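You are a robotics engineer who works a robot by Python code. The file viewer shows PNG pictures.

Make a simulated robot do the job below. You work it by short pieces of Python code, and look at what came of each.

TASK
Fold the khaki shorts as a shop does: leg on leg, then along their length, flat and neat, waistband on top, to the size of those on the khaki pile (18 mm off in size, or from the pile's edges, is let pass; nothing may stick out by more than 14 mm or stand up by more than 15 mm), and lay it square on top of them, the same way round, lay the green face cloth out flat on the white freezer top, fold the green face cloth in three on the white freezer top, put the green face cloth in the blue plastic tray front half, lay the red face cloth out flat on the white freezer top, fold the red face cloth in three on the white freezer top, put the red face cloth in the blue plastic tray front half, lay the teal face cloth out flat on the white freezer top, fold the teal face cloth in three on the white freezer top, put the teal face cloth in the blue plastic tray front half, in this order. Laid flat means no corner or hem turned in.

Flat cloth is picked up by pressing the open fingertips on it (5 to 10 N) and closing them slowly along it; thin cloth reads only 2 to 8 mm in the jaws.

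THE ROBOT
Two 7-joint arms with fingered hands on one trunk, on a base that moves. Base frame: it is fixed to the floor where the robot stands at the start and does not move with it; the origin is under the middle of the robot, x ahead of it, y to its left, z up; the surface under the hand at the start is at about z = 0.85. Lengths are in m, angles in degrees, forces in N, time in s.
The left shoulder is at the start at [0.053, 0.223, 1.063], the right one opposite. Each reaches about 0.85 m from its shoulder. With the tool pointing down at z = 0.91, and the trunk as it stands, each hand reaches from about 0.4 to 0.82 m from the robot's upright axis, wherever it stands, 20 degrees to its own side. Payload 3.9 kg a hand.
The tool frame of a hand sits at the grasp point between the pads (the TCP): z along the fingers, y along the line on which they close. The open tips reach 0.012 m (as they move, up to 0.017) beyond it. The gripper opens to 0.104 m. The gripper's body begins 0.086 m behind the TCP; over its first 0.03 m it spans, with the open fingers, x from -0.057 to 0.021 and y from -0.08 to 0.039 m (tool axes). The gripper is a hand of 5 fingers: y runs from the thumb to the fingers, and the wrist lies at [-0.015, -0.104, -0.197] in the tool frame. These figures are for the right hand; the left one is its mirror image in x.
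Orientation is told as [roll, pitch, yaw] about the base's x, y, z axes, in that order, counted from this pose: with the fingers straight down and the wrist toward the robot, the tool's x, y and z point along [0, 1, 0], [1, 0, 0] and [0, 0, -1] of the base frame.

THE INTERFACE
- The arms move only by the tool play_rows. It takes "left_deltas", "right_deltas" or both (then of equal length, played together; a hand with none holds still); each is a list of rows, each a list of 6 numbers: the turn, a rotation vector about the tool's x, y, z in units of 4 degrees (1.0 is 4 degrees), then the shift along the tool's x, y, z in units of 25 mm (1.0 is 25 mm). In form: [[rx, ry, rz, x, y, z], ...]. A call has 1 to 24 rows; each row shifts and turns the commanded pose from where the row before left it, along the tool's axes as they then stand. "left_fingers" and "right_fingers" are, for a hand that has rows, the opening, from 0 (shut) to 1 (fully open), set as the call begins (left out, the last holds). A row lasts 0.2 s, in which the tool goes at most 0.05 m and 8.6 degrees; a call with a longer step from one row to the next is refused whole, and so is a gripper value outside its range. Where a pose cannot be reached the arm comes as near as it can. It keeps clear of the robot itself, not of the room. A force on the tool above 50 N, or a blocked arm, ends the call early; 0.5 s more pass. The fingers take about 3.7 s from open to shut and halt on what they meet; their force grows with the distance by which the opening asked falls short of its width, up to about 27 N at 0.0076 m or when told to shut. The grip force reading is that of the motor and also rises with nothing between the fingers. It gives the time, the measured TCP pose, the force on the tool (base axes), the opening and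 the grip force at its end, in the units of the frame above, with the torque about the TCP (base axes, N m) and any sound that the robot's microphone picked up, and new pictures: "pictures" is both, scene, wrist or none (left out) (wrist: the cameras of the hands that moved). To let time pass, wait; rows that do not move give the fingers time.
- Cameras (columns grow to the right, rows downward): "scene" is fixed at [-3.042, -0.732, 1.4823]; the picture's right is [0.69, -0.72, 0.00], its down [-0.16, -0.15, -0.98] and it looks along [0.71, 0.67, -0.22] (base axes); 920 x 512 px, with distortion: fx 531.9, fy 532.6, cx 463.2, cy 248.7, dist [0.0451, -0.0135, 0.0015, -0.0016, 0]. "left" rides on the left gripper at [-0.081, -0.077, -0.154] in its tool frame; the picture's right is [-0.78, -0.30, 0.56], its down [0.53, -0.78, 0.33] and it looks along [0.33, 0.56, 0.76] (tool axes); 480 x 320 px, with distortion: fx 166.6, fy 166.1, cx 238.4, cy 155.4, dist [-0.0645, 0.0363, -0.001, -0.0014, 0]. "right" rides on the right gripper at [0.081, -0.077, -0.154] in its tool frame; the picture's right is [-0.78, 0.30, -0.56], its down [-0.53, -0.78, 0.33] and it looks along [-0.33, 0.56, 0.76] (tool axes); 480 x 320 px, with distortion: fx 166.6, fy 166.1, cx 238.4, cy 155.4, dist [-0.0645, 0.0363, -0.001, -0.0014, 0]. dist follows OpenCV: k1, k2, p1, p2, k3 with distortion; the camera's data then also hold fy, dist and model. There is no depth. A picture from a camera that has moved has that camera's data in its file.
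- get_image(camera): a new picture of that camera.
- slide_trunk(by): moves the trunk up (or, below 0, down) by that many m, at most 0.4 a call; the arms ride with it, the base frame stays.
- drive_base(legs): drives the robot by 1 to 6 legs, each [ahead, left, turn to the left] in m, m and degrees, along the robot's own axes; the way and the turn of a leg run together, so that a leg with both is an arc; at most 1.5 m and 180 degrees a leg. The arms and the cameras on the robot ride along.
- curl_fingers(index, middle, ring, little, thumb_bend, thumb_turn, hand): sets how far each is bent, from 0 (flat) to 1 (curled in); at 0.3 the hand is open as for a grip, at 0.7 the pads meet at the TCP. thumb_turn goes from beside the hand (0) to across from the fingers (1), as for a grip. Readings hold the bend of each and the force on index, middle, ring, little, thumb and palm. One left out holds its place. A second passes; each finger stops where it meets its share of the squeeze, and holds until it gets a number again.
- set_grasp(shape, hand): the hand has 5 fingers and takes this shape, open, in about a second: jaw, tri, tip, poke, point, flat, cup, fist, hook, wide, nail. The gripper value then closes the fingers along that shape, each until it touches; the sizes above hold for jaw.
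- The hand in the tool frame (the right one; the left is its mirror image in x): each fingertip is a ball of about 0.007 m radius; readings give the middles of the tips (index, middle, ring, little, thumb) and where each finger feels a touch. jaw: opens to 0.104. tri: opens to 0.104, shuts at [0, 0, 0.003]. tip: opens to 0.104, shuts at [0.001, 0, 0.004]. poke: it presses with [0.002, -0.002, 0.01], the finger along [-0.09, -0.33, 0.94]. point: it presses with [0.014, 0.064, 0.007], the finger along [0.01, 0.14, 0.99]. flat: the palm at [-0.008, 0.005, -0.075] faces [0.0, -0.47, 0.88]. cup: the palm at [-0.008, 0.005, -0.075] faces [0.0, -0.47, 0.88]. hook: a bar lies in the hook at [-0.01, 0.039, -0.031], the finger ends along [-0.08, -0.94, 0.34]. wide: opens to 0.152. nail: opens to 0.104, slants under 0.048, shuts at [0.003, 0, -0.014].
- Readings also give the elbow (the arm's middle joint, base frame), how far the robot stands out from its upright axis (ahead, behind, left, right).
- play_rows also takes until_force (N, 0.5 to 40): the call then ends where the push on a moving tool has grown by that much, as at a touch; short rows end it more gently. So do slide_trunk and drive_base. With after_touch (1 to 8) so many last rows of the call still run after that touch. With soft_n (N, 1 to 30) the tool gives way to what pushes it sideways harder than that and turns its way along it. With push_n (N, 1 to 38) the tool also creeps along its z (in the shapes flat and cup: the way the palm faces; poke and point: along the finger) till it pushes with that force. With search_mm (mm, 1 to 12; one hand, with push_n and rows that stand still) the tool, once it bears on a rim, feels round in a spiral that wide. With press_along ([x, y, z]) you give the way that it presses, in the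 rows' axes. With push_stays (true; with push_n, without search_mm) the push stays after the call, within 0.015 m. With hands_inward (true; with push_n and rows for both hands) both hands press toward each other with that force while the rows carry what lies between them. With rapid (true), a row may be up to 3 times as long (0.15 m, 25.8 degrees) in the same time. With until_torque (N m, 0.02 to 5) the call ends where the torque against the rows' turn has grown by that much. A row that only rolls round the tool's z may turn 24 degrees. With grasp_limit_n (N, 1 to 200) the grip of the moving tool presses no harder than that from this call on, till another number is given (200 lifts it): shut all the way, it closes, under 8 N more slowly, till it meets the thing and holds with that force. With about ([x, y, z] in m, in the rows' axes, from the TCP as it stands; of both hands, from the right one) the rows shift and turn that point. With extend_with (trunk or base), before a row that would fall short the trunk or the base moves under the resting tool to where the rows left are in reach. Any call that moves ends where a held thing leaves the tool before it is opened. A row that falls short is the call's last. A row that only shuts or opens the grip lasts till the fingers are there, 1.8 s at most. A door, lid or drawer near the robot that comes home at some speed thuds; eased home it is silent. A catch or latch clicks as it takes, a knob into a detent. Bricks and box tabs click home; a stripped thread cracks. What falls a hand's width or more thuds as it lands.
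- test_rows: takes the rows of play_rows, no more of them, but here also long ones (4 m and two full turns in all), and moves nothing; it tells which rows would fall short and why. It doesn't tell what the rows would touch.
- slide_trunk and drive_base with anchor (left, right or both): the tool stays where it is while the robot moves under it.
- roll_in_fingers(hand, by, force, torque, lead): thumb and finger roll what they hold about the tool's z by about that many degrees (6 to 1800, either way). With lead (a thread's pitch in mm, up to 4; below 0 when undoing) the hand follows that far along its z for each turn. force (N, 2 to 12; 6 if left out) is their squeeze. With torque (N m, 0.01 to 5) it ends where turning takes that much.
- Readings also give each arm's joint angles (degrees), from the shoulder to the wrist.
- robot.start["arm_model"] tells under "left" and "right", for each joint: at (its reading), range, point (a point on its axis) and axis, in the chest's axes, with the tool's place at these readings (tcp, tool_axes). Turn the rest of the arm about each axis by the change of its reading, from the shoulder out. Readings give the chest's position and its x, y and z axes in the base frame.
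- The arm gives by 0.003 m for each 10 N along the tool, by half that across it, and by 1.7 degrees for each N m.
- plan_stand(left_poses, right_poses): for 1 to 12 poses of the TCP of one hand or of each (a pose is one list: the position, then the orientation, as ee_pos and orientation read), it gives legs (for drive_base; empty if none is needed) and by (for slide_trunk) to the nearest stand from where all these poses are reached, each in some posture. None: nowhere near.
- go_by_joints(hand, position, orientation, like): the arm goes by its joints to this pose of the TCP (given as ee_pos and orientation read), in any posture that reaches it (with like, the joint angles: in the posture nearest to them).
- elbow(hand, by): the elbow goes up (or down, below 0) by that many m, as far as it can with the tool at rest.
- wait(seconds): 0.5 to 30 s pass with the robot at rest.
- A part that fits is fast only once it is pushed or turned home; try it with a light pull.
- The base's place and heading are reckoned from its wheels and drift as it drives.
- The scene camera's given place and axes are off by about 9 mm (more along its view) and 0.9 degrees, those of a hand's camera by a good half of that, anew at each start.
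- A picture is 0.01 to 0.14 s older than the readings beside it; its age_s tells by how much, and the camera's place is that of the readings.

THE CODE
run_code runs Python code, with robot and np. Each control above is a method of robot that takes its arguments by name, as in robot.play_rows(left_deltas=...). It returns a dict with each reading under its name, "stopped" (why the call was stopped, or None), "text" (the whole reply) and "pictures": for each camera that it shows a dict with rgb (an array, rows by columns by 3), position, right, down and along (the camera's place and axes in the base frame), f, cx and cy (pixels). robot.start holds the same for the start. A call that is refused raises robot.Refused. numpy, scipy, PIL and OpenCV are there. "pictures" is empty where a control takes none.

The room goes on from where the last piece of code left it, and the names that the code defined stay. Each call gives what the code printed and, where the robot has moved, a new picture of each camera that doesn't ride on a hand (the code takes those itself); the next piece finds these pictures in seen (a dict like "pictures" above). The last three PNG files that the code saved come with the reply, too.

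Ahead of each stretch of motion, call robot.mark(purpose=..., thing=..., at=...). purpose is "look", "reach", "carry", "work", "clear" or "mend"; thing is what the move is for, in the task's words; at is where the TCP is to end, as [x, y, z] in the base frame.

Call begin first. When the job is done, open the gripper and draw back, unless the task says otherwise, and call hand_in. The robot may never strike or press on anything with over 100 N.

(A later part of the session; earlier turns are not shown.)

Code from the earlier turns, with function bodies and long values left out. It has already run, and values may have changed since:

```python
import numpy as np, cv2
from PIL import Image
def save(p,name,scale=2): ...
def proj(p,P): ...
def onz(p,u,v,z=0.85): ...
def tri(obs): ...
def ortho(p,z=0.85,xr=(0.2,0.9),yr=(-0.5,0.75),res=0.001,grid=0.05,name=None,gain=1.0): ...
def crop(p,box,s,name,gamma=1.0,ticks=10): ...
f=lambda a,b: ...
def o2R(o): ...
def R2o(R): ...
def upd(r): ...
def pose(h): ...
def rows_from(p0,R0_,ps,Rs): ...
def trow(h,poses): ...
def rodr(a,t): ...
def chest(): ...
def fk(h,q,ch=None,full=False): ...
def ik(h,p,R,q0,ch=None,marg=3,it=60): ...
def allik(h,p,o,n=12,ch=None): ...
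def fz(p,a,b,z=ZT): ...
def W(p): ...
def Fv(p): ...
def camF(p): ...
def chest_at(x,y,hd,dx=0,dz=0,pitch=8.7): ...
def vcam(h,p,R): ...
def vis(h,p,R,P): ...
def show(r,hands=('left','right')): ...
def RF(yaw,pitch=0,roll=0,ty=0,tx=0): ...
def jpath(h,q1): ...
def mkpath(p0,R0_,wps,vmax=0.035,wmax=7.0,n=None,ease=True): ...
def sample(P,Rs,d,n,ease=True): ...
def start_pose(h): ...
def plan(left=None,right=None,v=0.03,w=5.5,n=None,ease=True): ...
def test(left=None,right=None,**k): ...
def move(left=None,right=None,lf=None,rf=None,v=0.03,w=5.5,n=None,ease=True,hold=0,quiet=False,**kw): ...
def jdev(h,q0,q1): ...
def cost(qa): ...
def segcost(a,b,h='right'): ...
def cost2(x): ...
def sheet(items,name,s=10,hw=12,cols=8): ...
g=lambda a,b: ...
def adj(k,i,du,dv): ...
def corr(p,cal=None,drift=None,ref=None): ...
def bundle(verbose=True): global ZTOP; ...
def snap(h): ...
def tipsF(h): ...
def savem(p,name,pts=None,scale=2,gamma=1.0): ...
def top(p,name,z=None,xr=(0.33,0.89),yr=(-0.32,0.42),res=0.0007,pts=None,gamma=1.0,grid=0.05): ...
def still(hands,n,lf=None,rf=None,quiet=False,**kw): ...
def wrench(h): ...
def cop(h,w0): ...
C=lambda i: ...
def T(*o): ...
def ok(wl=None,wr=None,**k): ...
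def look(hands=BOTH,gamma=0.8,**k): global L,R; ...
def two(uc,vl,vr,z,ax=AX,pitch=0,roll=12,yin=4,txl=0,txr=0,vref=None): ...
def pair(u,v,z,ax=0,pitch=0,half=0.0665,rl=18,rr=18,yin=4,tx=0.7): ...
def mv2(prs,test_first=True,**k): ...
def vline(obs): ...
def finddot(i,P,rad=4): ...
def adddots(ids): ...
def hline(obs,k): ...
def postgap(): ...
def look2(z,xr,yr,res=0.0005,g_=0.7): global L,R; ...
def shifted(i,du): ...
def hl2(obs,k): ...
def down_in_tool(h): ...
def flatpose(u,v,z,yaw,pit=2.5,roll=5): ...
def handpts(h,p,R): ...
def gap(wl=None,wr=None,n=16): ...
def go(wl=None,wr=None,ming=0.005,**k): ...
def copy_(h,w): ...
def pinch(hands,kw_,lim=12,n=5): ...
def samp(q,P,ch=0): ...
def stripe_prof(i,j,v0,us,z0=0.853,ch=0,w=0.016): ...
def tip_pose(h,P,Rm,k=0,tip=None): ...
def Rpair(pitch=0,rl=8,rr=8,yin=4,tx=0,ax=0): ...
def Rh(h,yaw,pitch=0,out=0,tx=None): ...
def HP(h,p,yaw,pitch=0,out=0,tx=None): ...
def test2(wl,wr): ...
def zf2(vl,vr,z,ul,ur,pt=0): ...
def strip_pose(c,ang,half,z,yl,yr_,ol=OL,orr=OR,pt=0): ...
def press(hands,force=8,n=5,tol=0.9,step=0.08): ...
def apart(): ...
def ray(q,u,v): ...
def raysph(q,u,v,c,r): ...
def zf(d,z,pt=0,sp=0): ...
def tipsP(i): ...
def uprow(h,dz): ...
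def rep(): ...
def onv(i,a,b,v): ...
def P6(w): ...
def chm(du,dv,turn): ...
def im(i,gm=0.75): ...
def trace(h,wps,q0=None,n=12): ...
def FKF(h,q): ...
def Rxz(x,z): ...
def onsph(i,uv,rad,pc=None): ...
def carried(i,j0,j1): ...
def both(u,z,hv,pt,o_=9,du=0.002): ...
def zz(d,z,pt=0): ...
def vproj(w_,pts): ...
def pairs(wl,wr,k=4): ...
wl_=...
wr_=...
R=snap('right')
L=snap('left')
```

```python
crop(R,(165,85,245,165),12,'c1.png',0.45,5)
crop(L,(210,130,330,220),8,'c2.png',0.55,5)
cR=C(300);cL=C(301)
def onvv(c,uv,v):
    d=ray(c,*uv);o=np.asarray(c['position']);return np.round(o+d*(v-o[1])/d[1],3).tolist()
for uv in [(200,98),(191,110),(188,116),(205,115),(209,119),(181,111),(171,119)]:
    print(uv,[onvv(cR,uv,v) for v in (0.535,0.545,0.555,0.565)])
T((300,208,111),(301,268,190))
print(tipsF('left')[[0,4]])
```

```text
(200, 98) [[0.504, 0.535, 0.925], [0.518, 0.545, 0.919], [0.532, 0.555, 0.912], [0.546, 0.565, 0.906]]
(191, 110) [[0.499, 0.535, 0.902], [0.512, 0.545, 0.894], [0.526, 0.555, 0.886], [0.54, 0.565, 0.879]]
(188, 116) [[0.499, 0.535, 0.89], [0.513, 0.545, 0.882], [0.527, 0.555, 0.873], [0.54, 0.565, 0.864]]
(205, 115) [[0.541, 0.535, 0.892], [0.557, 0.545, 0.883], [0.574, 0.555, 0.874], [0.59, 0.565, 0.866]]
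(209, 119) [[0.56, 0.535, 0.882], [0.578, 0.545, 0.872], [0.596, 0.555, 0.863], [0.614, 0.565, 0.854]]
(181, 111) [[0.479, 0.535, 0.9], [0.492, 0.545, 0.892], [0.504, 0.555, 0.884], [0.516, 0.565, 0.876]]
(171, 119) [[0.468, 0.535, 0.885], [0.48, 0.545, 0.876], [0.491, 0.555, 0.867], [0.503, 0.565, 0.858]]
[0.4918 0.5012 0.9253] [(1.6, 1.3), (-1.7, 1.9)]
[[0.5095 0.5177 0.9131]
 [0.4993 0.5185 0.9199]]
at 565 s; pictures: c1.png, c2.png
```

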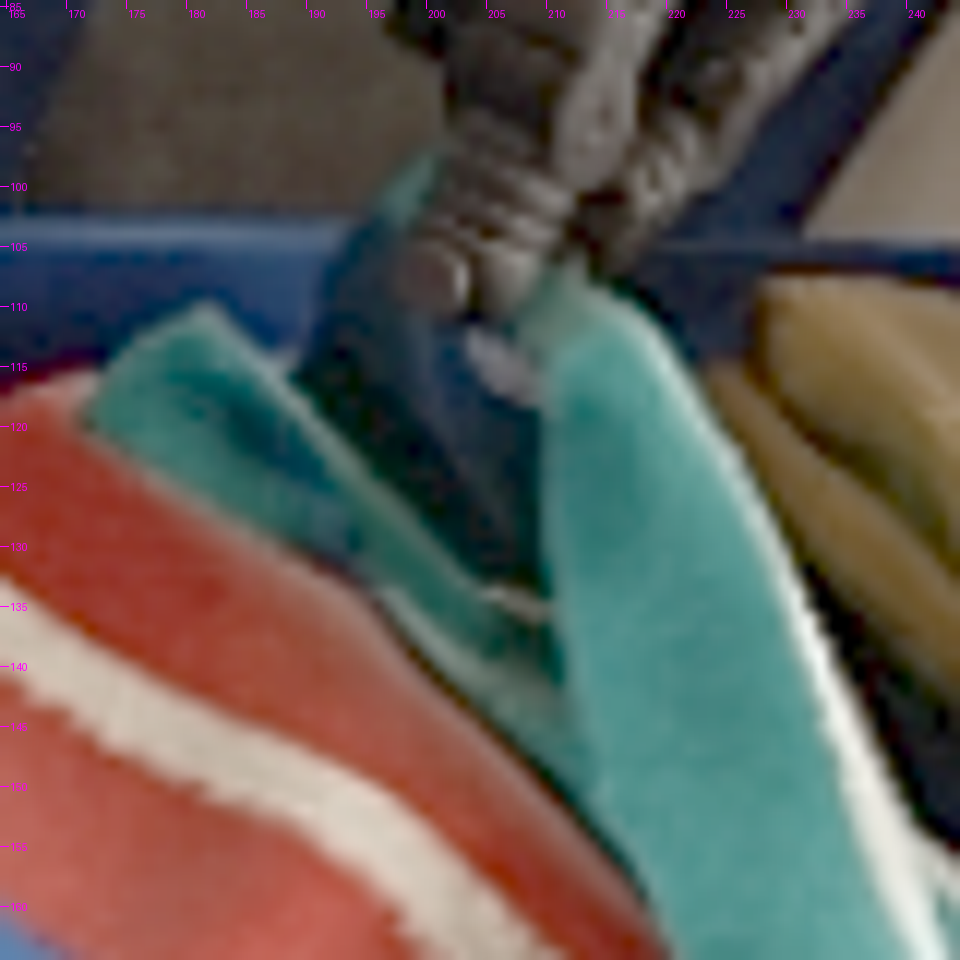

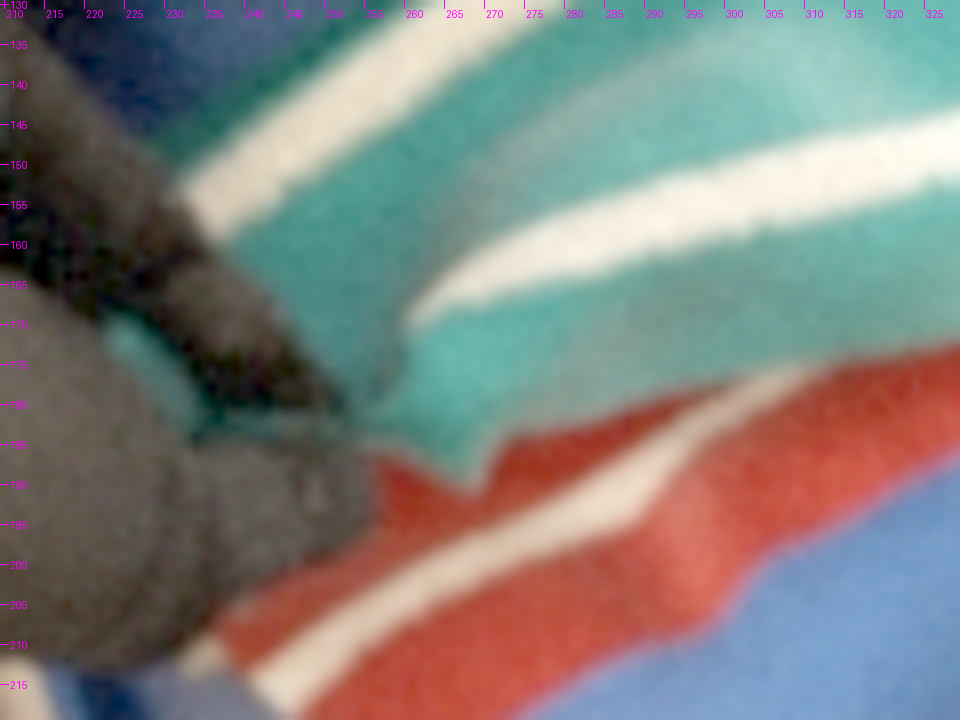

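```python
robot.mark(purpose='mend',thing='teal face cloth',at=W((0.481,0.521,0.897)).tolist())
wl_=[HP('left',(0.495,0.521,0.910),5,-8,15),HP('left',(0.482,0.521,0.897),5,16,12)]
print(gap(wl_,None),ok(wl_,None));trace('left',wl_)
r=go(wl_,None,n=11,hold=1)
R=snap('right');L=snap('left');print(R['id'],L['id'])
crop(R,(140,70,280,200),7,'c1.png',0.55)
savem(L,'L.png',None,2,0.65)
Image.fromarray(np.hstack([top(p,None,xr=(0.40,0.62),yr=(0.28,0.60),res=0.0006,z=0.88) for p in (L,R)])).save('T.png')
```

```text
0.039 True
left maxerr 0.0003 min elbow z 0.985 end elbow [0.057 0.686 0.985] q [110. 104. -80. 131.  77. -52.  41.]
t 567.8 stopped None
left F [0.4816 0.5209 0.8974] oF [-12.2 -15.2   4.9] force [0.3, -0.4, 0.2] open 0.0 grip 9.7 ff [0.1, 0.0, 0.1, 0.0, 0.1, 0.0] q [109.4, 103.5, -78.3, 131.4, 78.2, -53.2, 41.3] elb [-0.091, 0.682, 0.986]
   left joints allow a turn about the tool's z of : [210.0, -130.0]
302 303
at 568 s; pictures: scene, c1.png, L.png, T.png
```

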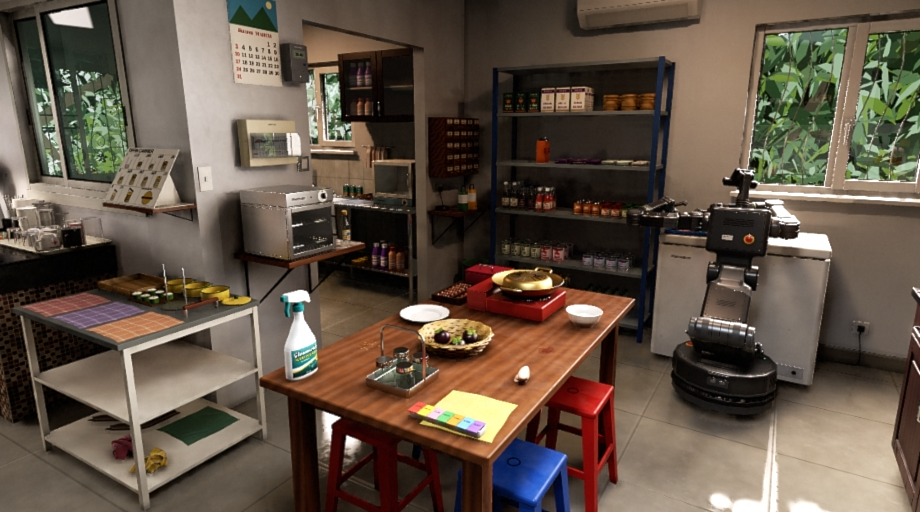

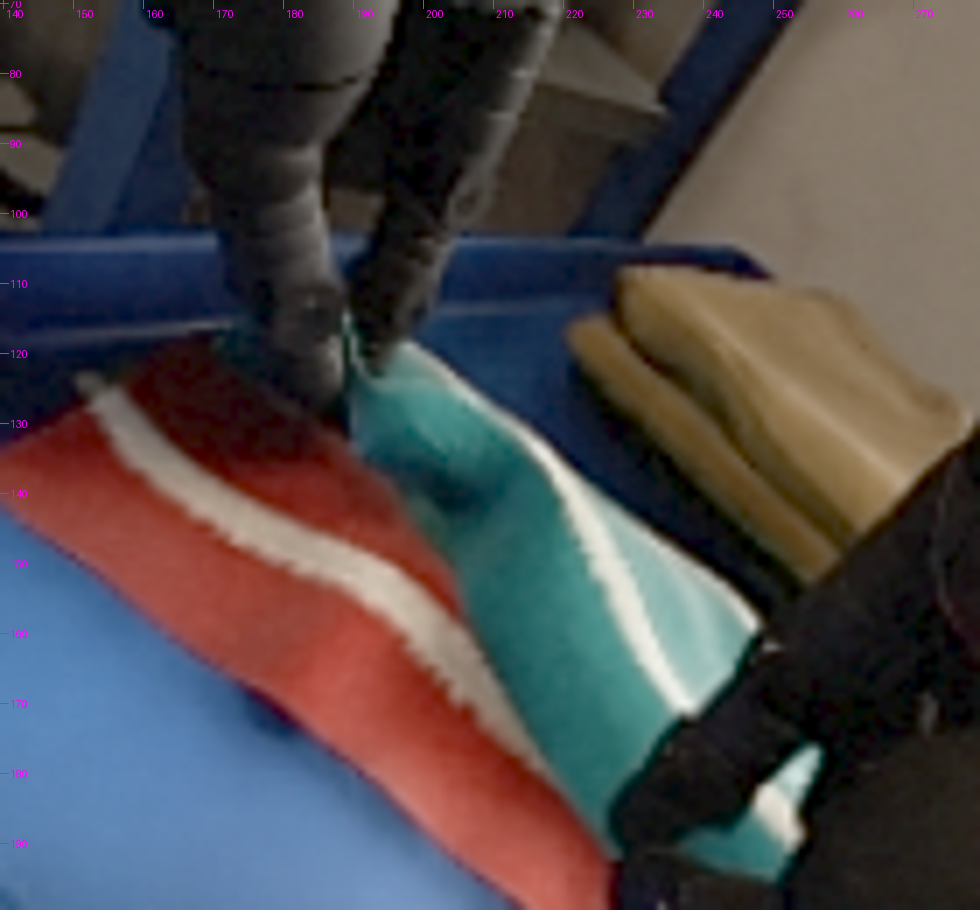

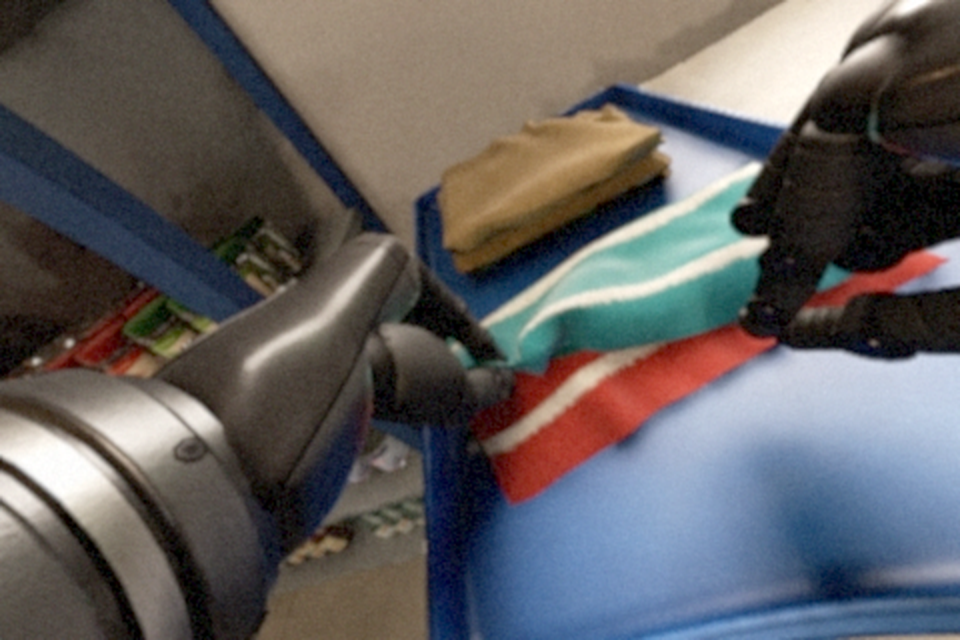

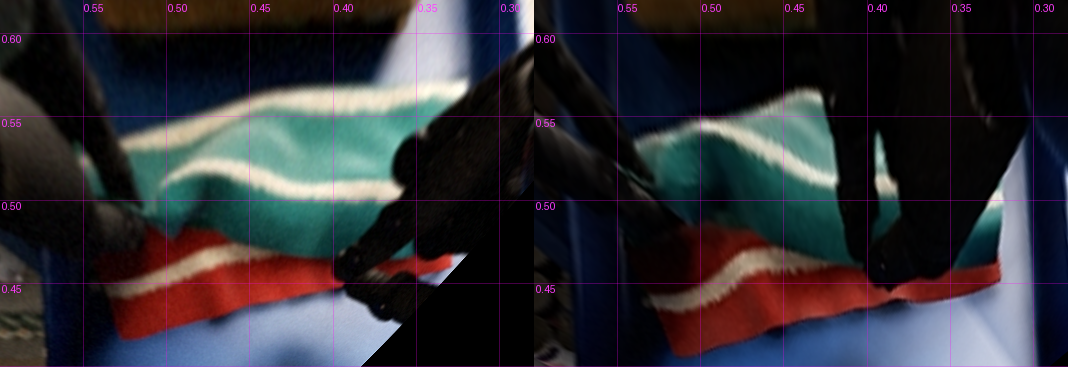

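```python
robot.mark(purpose='mend',thing='teal face cloth',at=W((0.462,0.525,0.895)).tolist())
wl_=[HP('left',(0.477,0.524,0.909),5,14,12),HP('left',(0.464,0.526,0.903),5,9,12)]
print(gap(wl_,None),ok(wl_,None));trace('left',wl_)
r=go(wl_,None,n=8,hold=1)
R=snap('right');L=snap('left');print(R['id'],L['id'])
crop(R,(140,70,280,200),7,'c1.png',0.55)
savem(L,'L.png',None,2,0.65)
Image.fromarray(np.hstack([top(p,None,xr=(0.40,0.62),yr=(0.28,0.60),res=0.0006,z=0.88) for p in (L,R)])).save('T.png')
```

```text
0.041 True
left maxerr 0.0001 min elbow z 0.985 end elbow [0.063 0.687 0.986] q [110. 103. -75. 129.  86. -62.  38.]
t 570.2 stopped None
left F [0.4639 0.526  0.9031] oF [-11.7  -8.8   4.9] force [0.4, -0.3, 0.2] open 0.0 grip 10.0 ff [0.1, 0.1, 0.0, 0.1, 0.1, 0.0] q [109.8, 102.5, -74.0, 129.4, 85.6, -62.4, 38.2] elb [-0.086, 0.684, 0.987]
   left joints allow a turn about the tool's z of : [200.0, -70.0]
304 305
at 570 s; pictures: scene, c1.png, L.png, T.png
```

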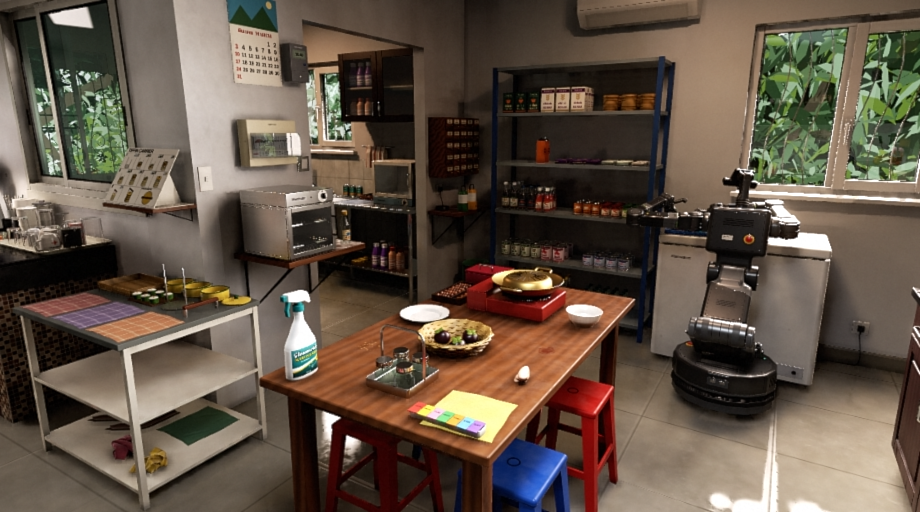

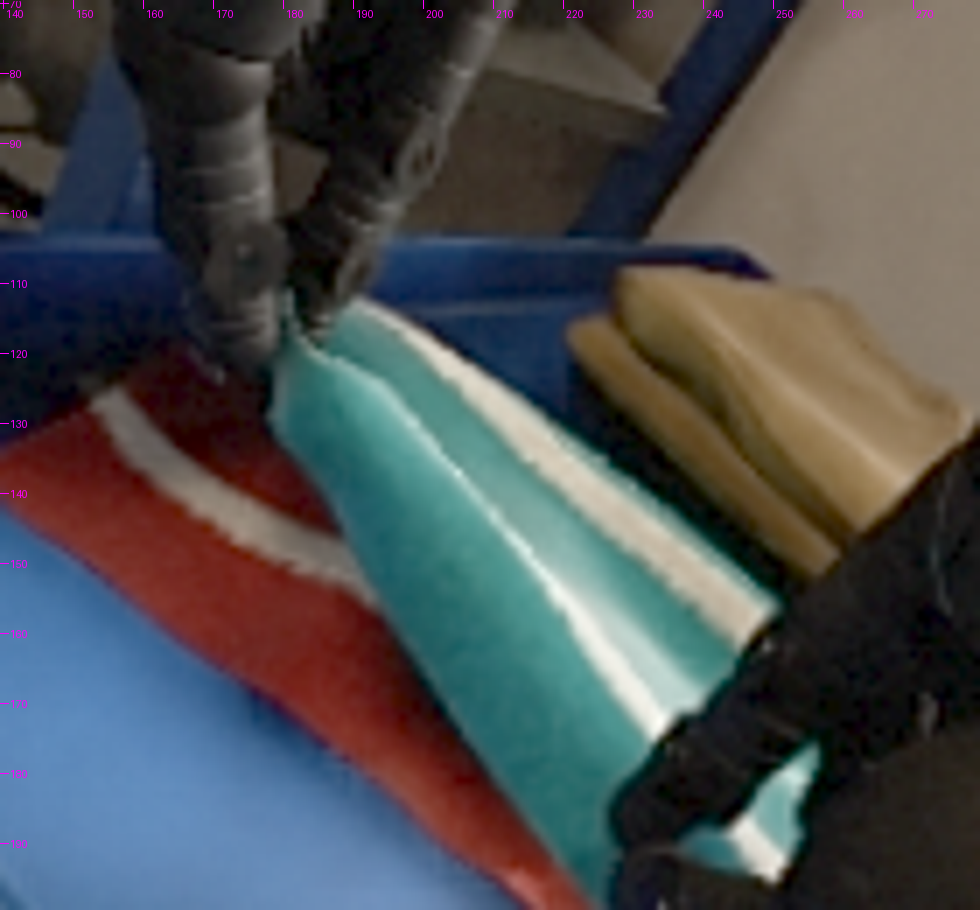

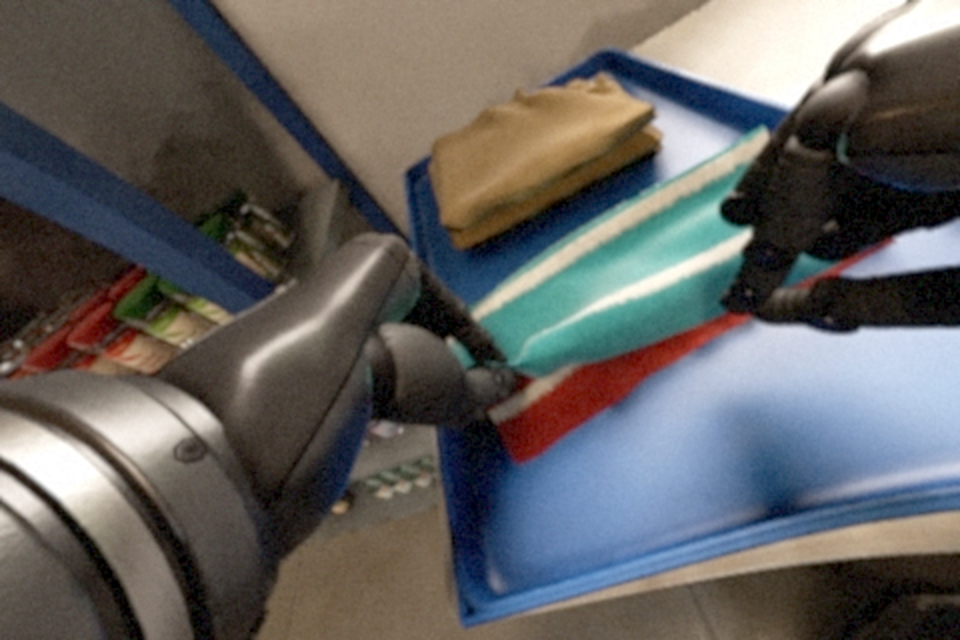

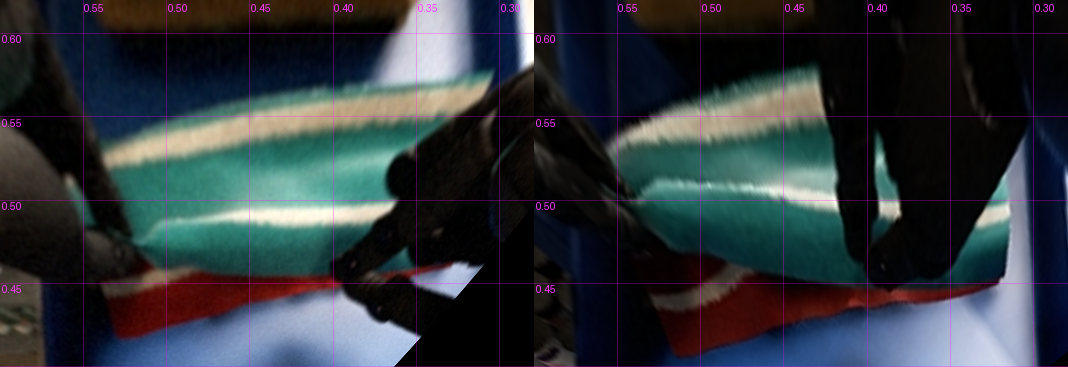

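```python
robot.mark(purpose='mend',thing='teal face cloth',at=W((0.471,0.523,0.889)).tolist())
wl_=[HP('left',(0.467,0.524,0.894),5,10,12),HP('left',(0.472,0.523,0.889),5,12,12)]
print(gap(wl_,None),ok(wl_,None));trace('left',wl_)
r=go(wl_,None,n=6)
r=still(('left',),5,lf=0.28)
print(tipsF('left')[[0,4]])
R=snap('right');L=snap('left');print(R['id'],L['id'])
crop(R,(140,70,280,200),7,'c1.png',0.55)
savem(L,'L.png',None,2,0.65)
Image.fromarray(np.hstack([top(p,None,xr=(0.40,0.62),yr=(0.28,0.60),res=0.0006,z=0.88) for p in (L,R)])).save('T.png')
```

```text
0.042 True
left maxerr 0.0001 min elbow z 0.986 end elbow [0.057 0.686 0.986] q [108. 104. -78. 131.  81. -56.  39.]
t 571.9 stopped None
left F [0.4716 0.5229 0.8884] oF [-11.9 -11.6   4.8] force [0.3, -0.3, 0.3] open 0.0 grip 9.9 ff [0.0, 0.1, 0.1, 0.0, 0.0, 0.0] q [107.9, 103.7, -77.0, 131.1, 80.9, -55.8, 39.9] elb [-0.092, 0.682, 0.987]
   left joints allow a turn about the tool's z of : [200.0, -130.0]
t 573.7 stopped None
left F [0.4716 0.523  0.8885] oF [-11.9 -11.7   4.8] force [0.4, -0.4, 0.3] open 0.031 grip 0.0 ff [0.1, 0.0, 0.1, 0.0, 0.1, 0.1] q [107.9, 103.7, -77.0, 131.1, 80.9, -55.8, 39.8] elb [-0.092, 0.682, 0.987]
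   left_mean force : [0.37, -0.32, 0.24]
   right_mean force : [0.16, 0.26, 0.0]
   left joints allow a turn about the tool's z of : [200.0, -130.0]
[[0.4938 0.5243 0.8889]
 [0.4489 0.5204 0.8807]]
306 307
at 574 s; pictures: scene, c1.png, L.png, T.png
```

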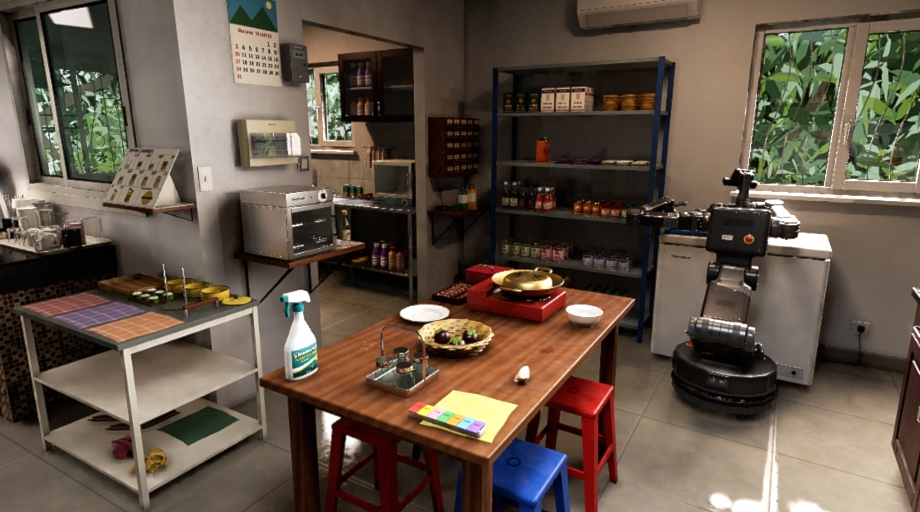

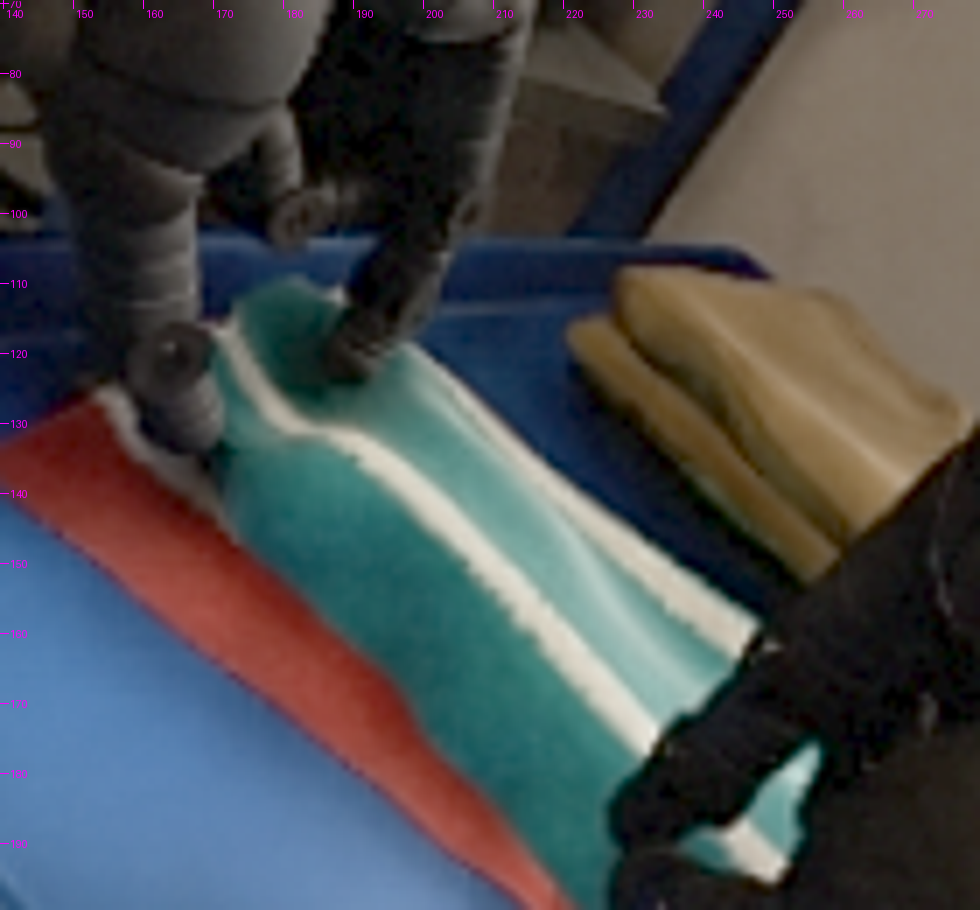

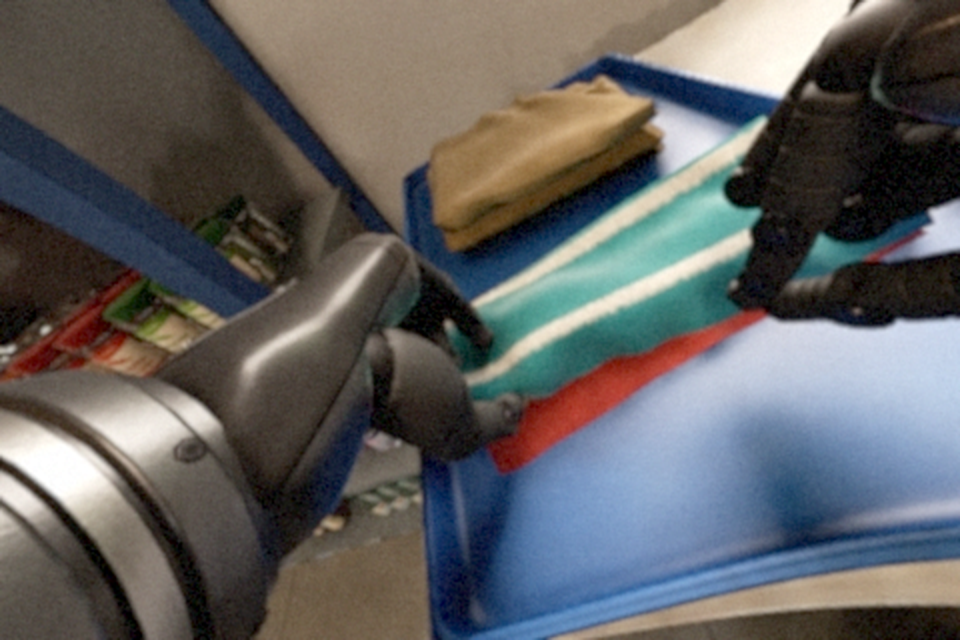

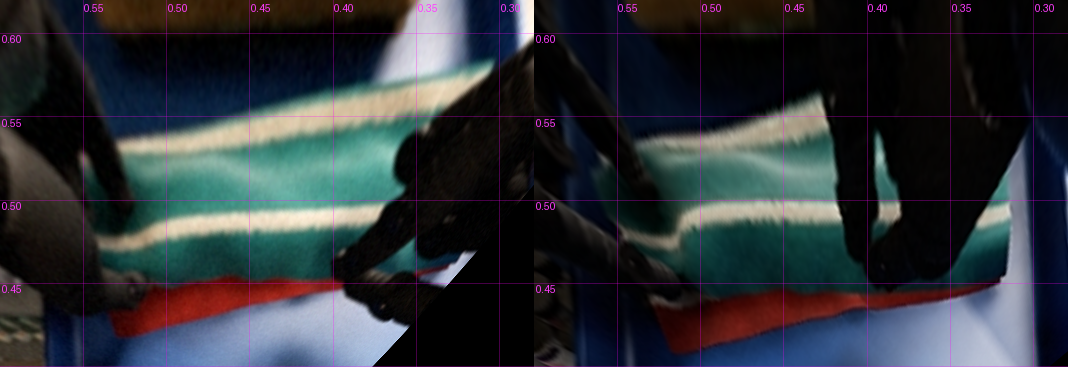

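```python
robot.mark(purpose='clear',thing='teal face cloth',at=W((0.50,0.53,0.95)).tolist())
wl_=[HP('left',(0.469,0.523,0.912),5,10,12),HP('left',(0.50,0.53,0.95),5,-8,14)]
wr_=[HP('right',(0.455,0.385,0.915),27,20,6),HP('right',(0.49,0.29,0.95),10,-5,12)]
print(gap(wl_,wr_),ok(wl_,wr_));trace('left',wl_);trace('right',wr_)
r=go(wl_,wr_,rf=0.35,hold=1)
look(xr=(0.38,0.66),yr=(0.26,0.62),res=0.0006,z=0.876)
```

```text
0.036 True
left maxerr 0.0003 min elbow z 0.987 end elbow [0.175 0.686 1.002] q [113.  83. -67. 106.  96. -88.  36.]
right maxerr 0.0002 min elbow z 1.048 end elbow [ 0.438 -0.067  1.056] q [ 116.    1.  -72.   95. -108.   94.  -93.]
t 575.6 stopped None
left F [0.4997 0.5302 0.9501] oF [-14.1   8.6   5.1] force [0.3, -0.4, -0.1] open 0.031 grip 0.1 ff [0.0, 0.1, 0.1, 0.0, 0.0, 0.0] q [113.9, 82.6, -68.7, 106.7, 95.6, -87.8, 36.4] elb [0.022, 0.706, 1.006]
right F [0.4902 0.2903 0.9508] oF [12.3  5.7 10.1] force [0.0, 0.2, -0.6] open 0.0358 grip 0.1 ff [0.0, 0.0, 0.0, 0.0, 0.0, 0.1] q [127.8, 3.7, -84.1, 95.6, -96.9, 81.0, -90.1] elb [0.426, 0.008, 1.119]
   left joints allow a turn about the tool's z of : [110.0, -120.0]
   right joints allow a turn about the tool's z of : [60.0, -60.0]
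pics [308, 309]
at 576 s; pictures: scene, L.png, R.png, T.png
```

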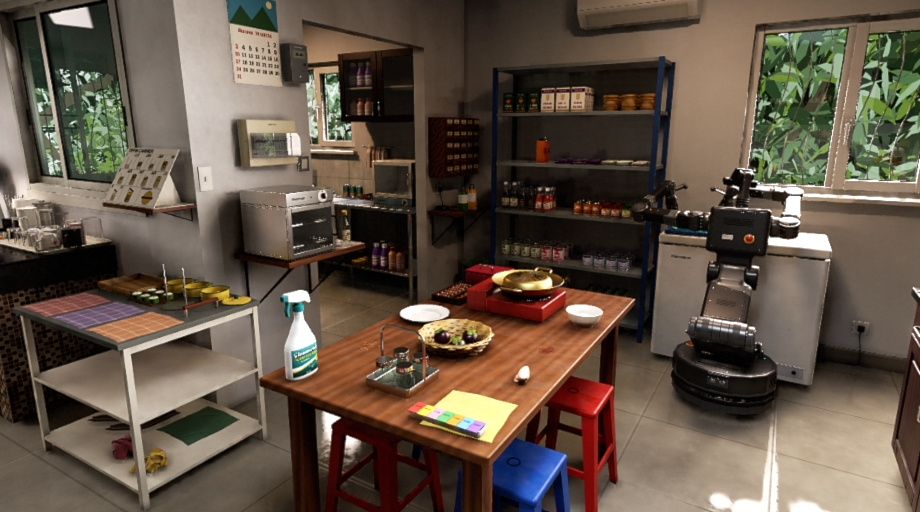

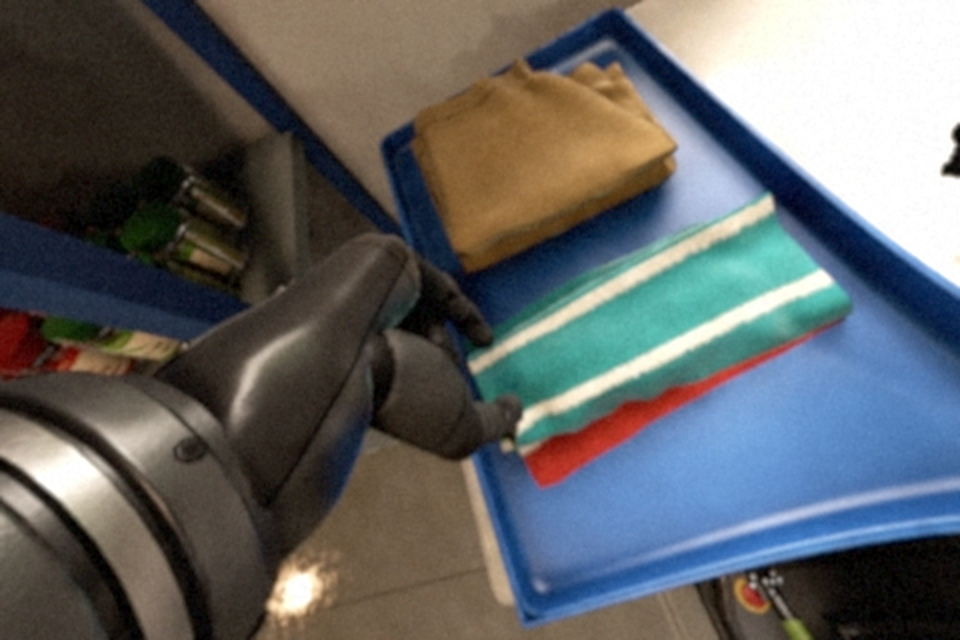

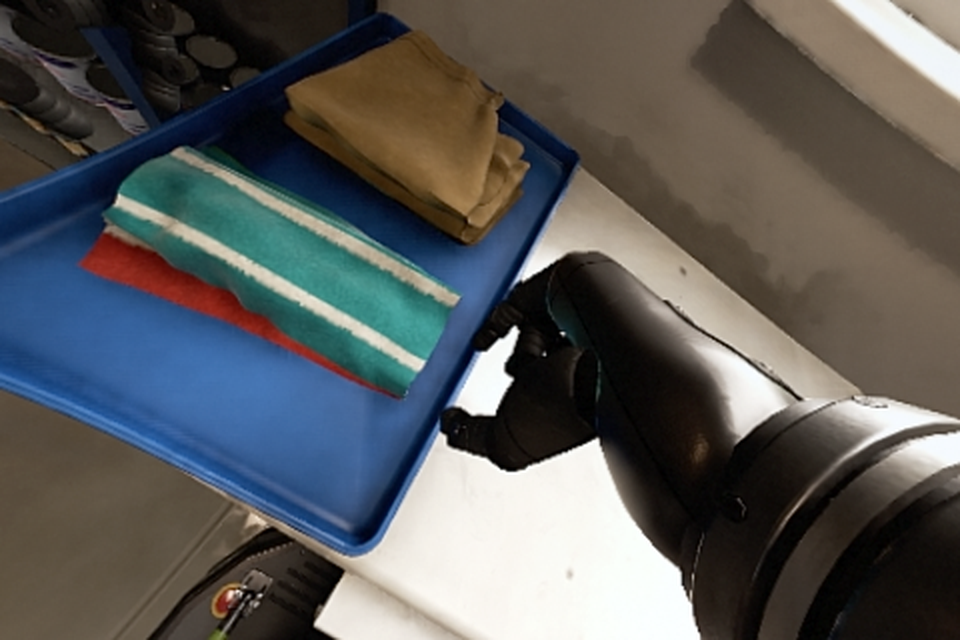

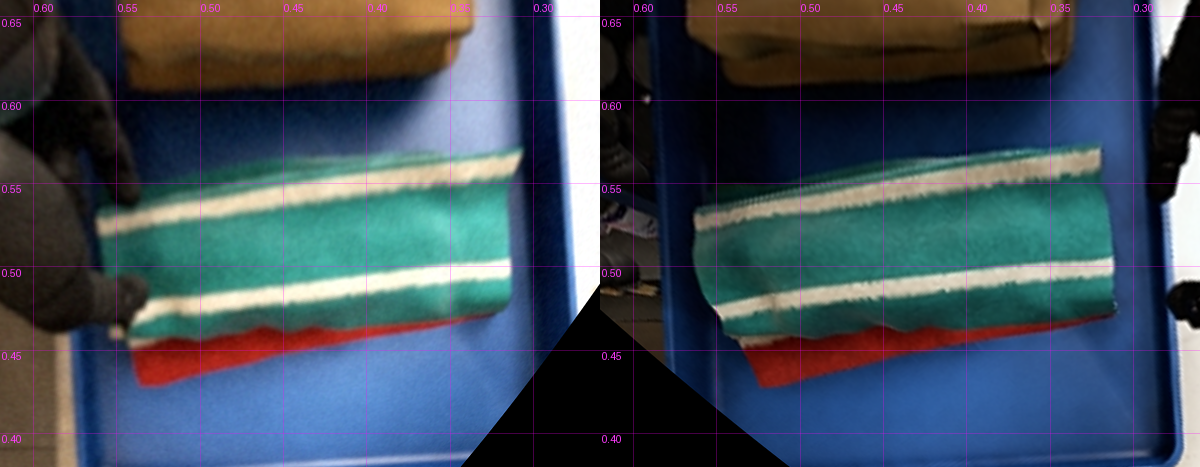

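```python
crop(R,(30,60,250,210),5,'c1.png',0.6)
crop(L,(220,85,440,255),5,'c2.png',0.7)
print(g(772,200))
print('far right stripe');T((308,*g(772,204)),(309,*g(457,301)))
print('stripe1 right');T((308,*g(826,276)),(309,*g(421,366)))
print('near right');T((308,*g(851,308)),(309,*g(405,397)))
print('far left stripe');T((308,*g(470,368)),(309,*g(180,151)))
print('stripe1 left');T((308,*g(517,428)),(309,*g(117,199)))
print('red corner');T((308,*g(541,487)),(309,*g(80,265)))
```

```text
(385.75, 99.75)
far right stripe
[0.556  0.3205 0.8906] [(-0.2, -1.1), (-0.6, 0.6)]
stripe1 right
[0.5005 0.3132 0.8735] [(-0.2, -0.5), (-0.3, 0.3)]
near right
[0.4769 0.309  0.8645] [(0.2, 0.3), (0.2, -0.2)]
far left stripe
[0.5266 0.5617 0.8748] [(-0.3, -1.3), (-1.3, 0.7)]
stripe1 left
[0.4695 0.5363 0.8913] [(-0.1, -0.6), (-0.7, 0.3)]
red corner
[0.4276 0.5389 0.856 ] [(-0.1, -0.5), (-0.7, 0.2)]
at 576 s; pictures: c1.png, c2.png
```

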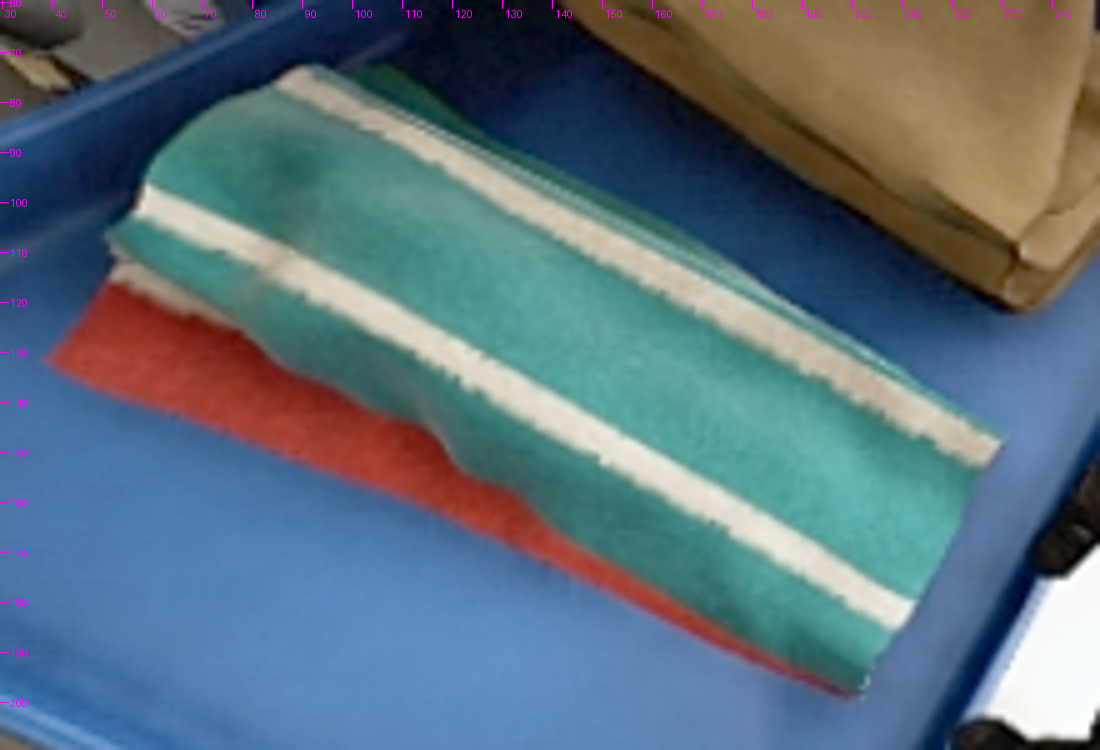

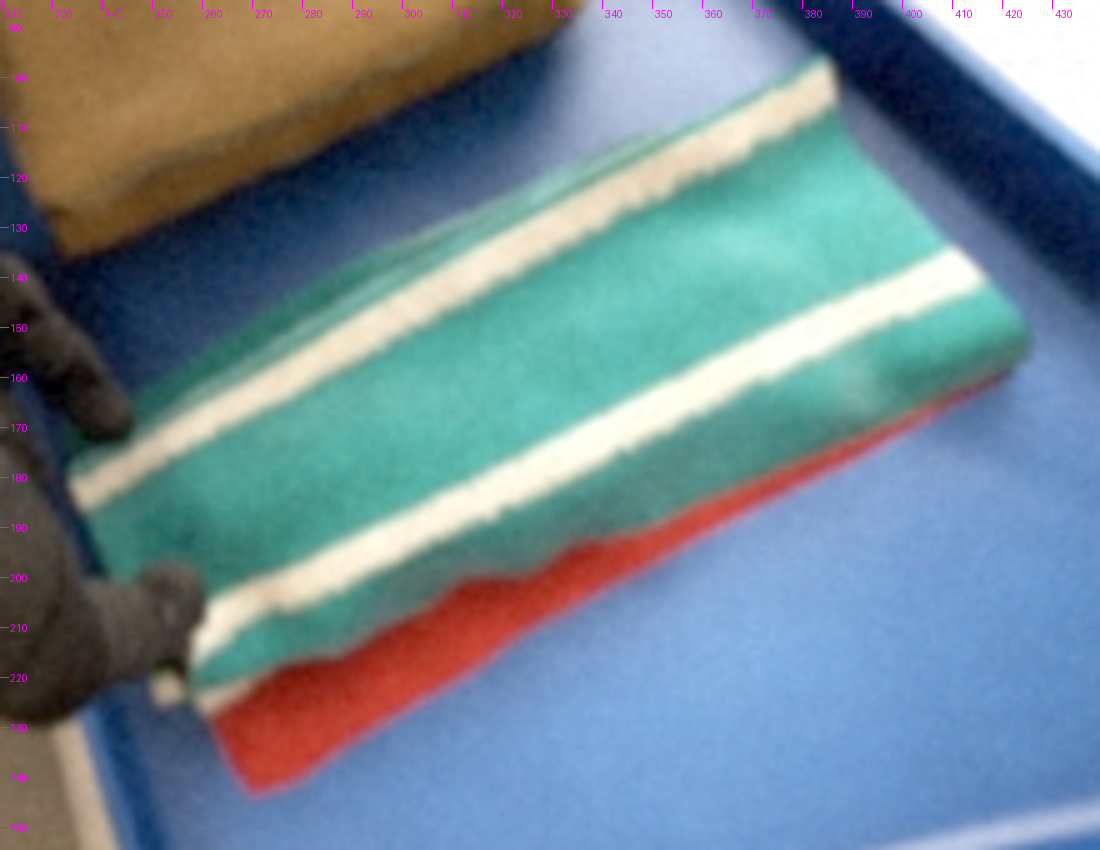

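```python
robot.mark(purpose='work',thing='teal face cloth',at=W((0.529,0.333,0.884)).tolist())
wl_=[HP('left',(0.477,0.536,0.918),5,-10,14),HP('left',(0.475,0.536,0.890),5,-10,14)]
wr_=[HP('right',(0.522,0.331,0.918),10,-10,12),HP('right',(0.529,0.333,0.884),10,-10,12)]
print(gap(wl_,wr_),ok(wl_,wr_));trace('left',wl_);trace('right',wr_)
r=go(wl_,wr_,n=9,hold=1)
print(tipsF('left')[[0,4]],tipsF('right')[[0,4]])
look(xr=(0.38,0.66),yr=(0.26,0.62),res=0.0006,z=0.876)
```

```text
0.059 True
left maxerr 0.0001 min elbow z 0.995 end elbow [0.132 0.69  0.995] q [108.  90. -73. 113.  95. -79.  34.]
right maxerr 0.0002 min elbow z 1.075 end elbow [ 0.431 -0.034  1.075] q [120.  -5. -89.  80. -99.  76. -97.]
t 577.7 stopped None
left F [0.4758 0.537  0.89  ] oF [-13.8  10.2   4.7] force [0.3, 0.0, 0.3] open 0.031 grip 0.0 ff [0.0, 0.1, 0.0, 0.0, 0.1, 0.1] q [107.2, 90.2, -71.9, 113.5, 95.1, -79.4, 34.7] elb [-0.02, 0.703, 0.996]
right F [0.5292 0.3329 0.8833] oF [11.8 10.2 10.2] force [0.0, -0.1, 0.2] open 0.0358 grip 0.1 ff [0.0, 0.0, 0.0, 0.1, 0.0, 0.1] q [120.2, -4.6, -89.3, 81.1, -99.2, 75.9, -96.5] elb [0.427, 0.056, 1.076]
   left joints allow a turn about the tool's z of : [120.0, -130.0]
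   right joints allow a turn about the tool's z of : [40.0, -60.0]
[[0.4965 0.538  0.8822]
 [0.4518 0.5341 0.8913]] [[0.5523 0.3376 0.8748]
 [0.5025 0.3279 0.8851]]
pics [310, 311]
at 578 s; pictures: scene, L.png, R.png, T.png
```

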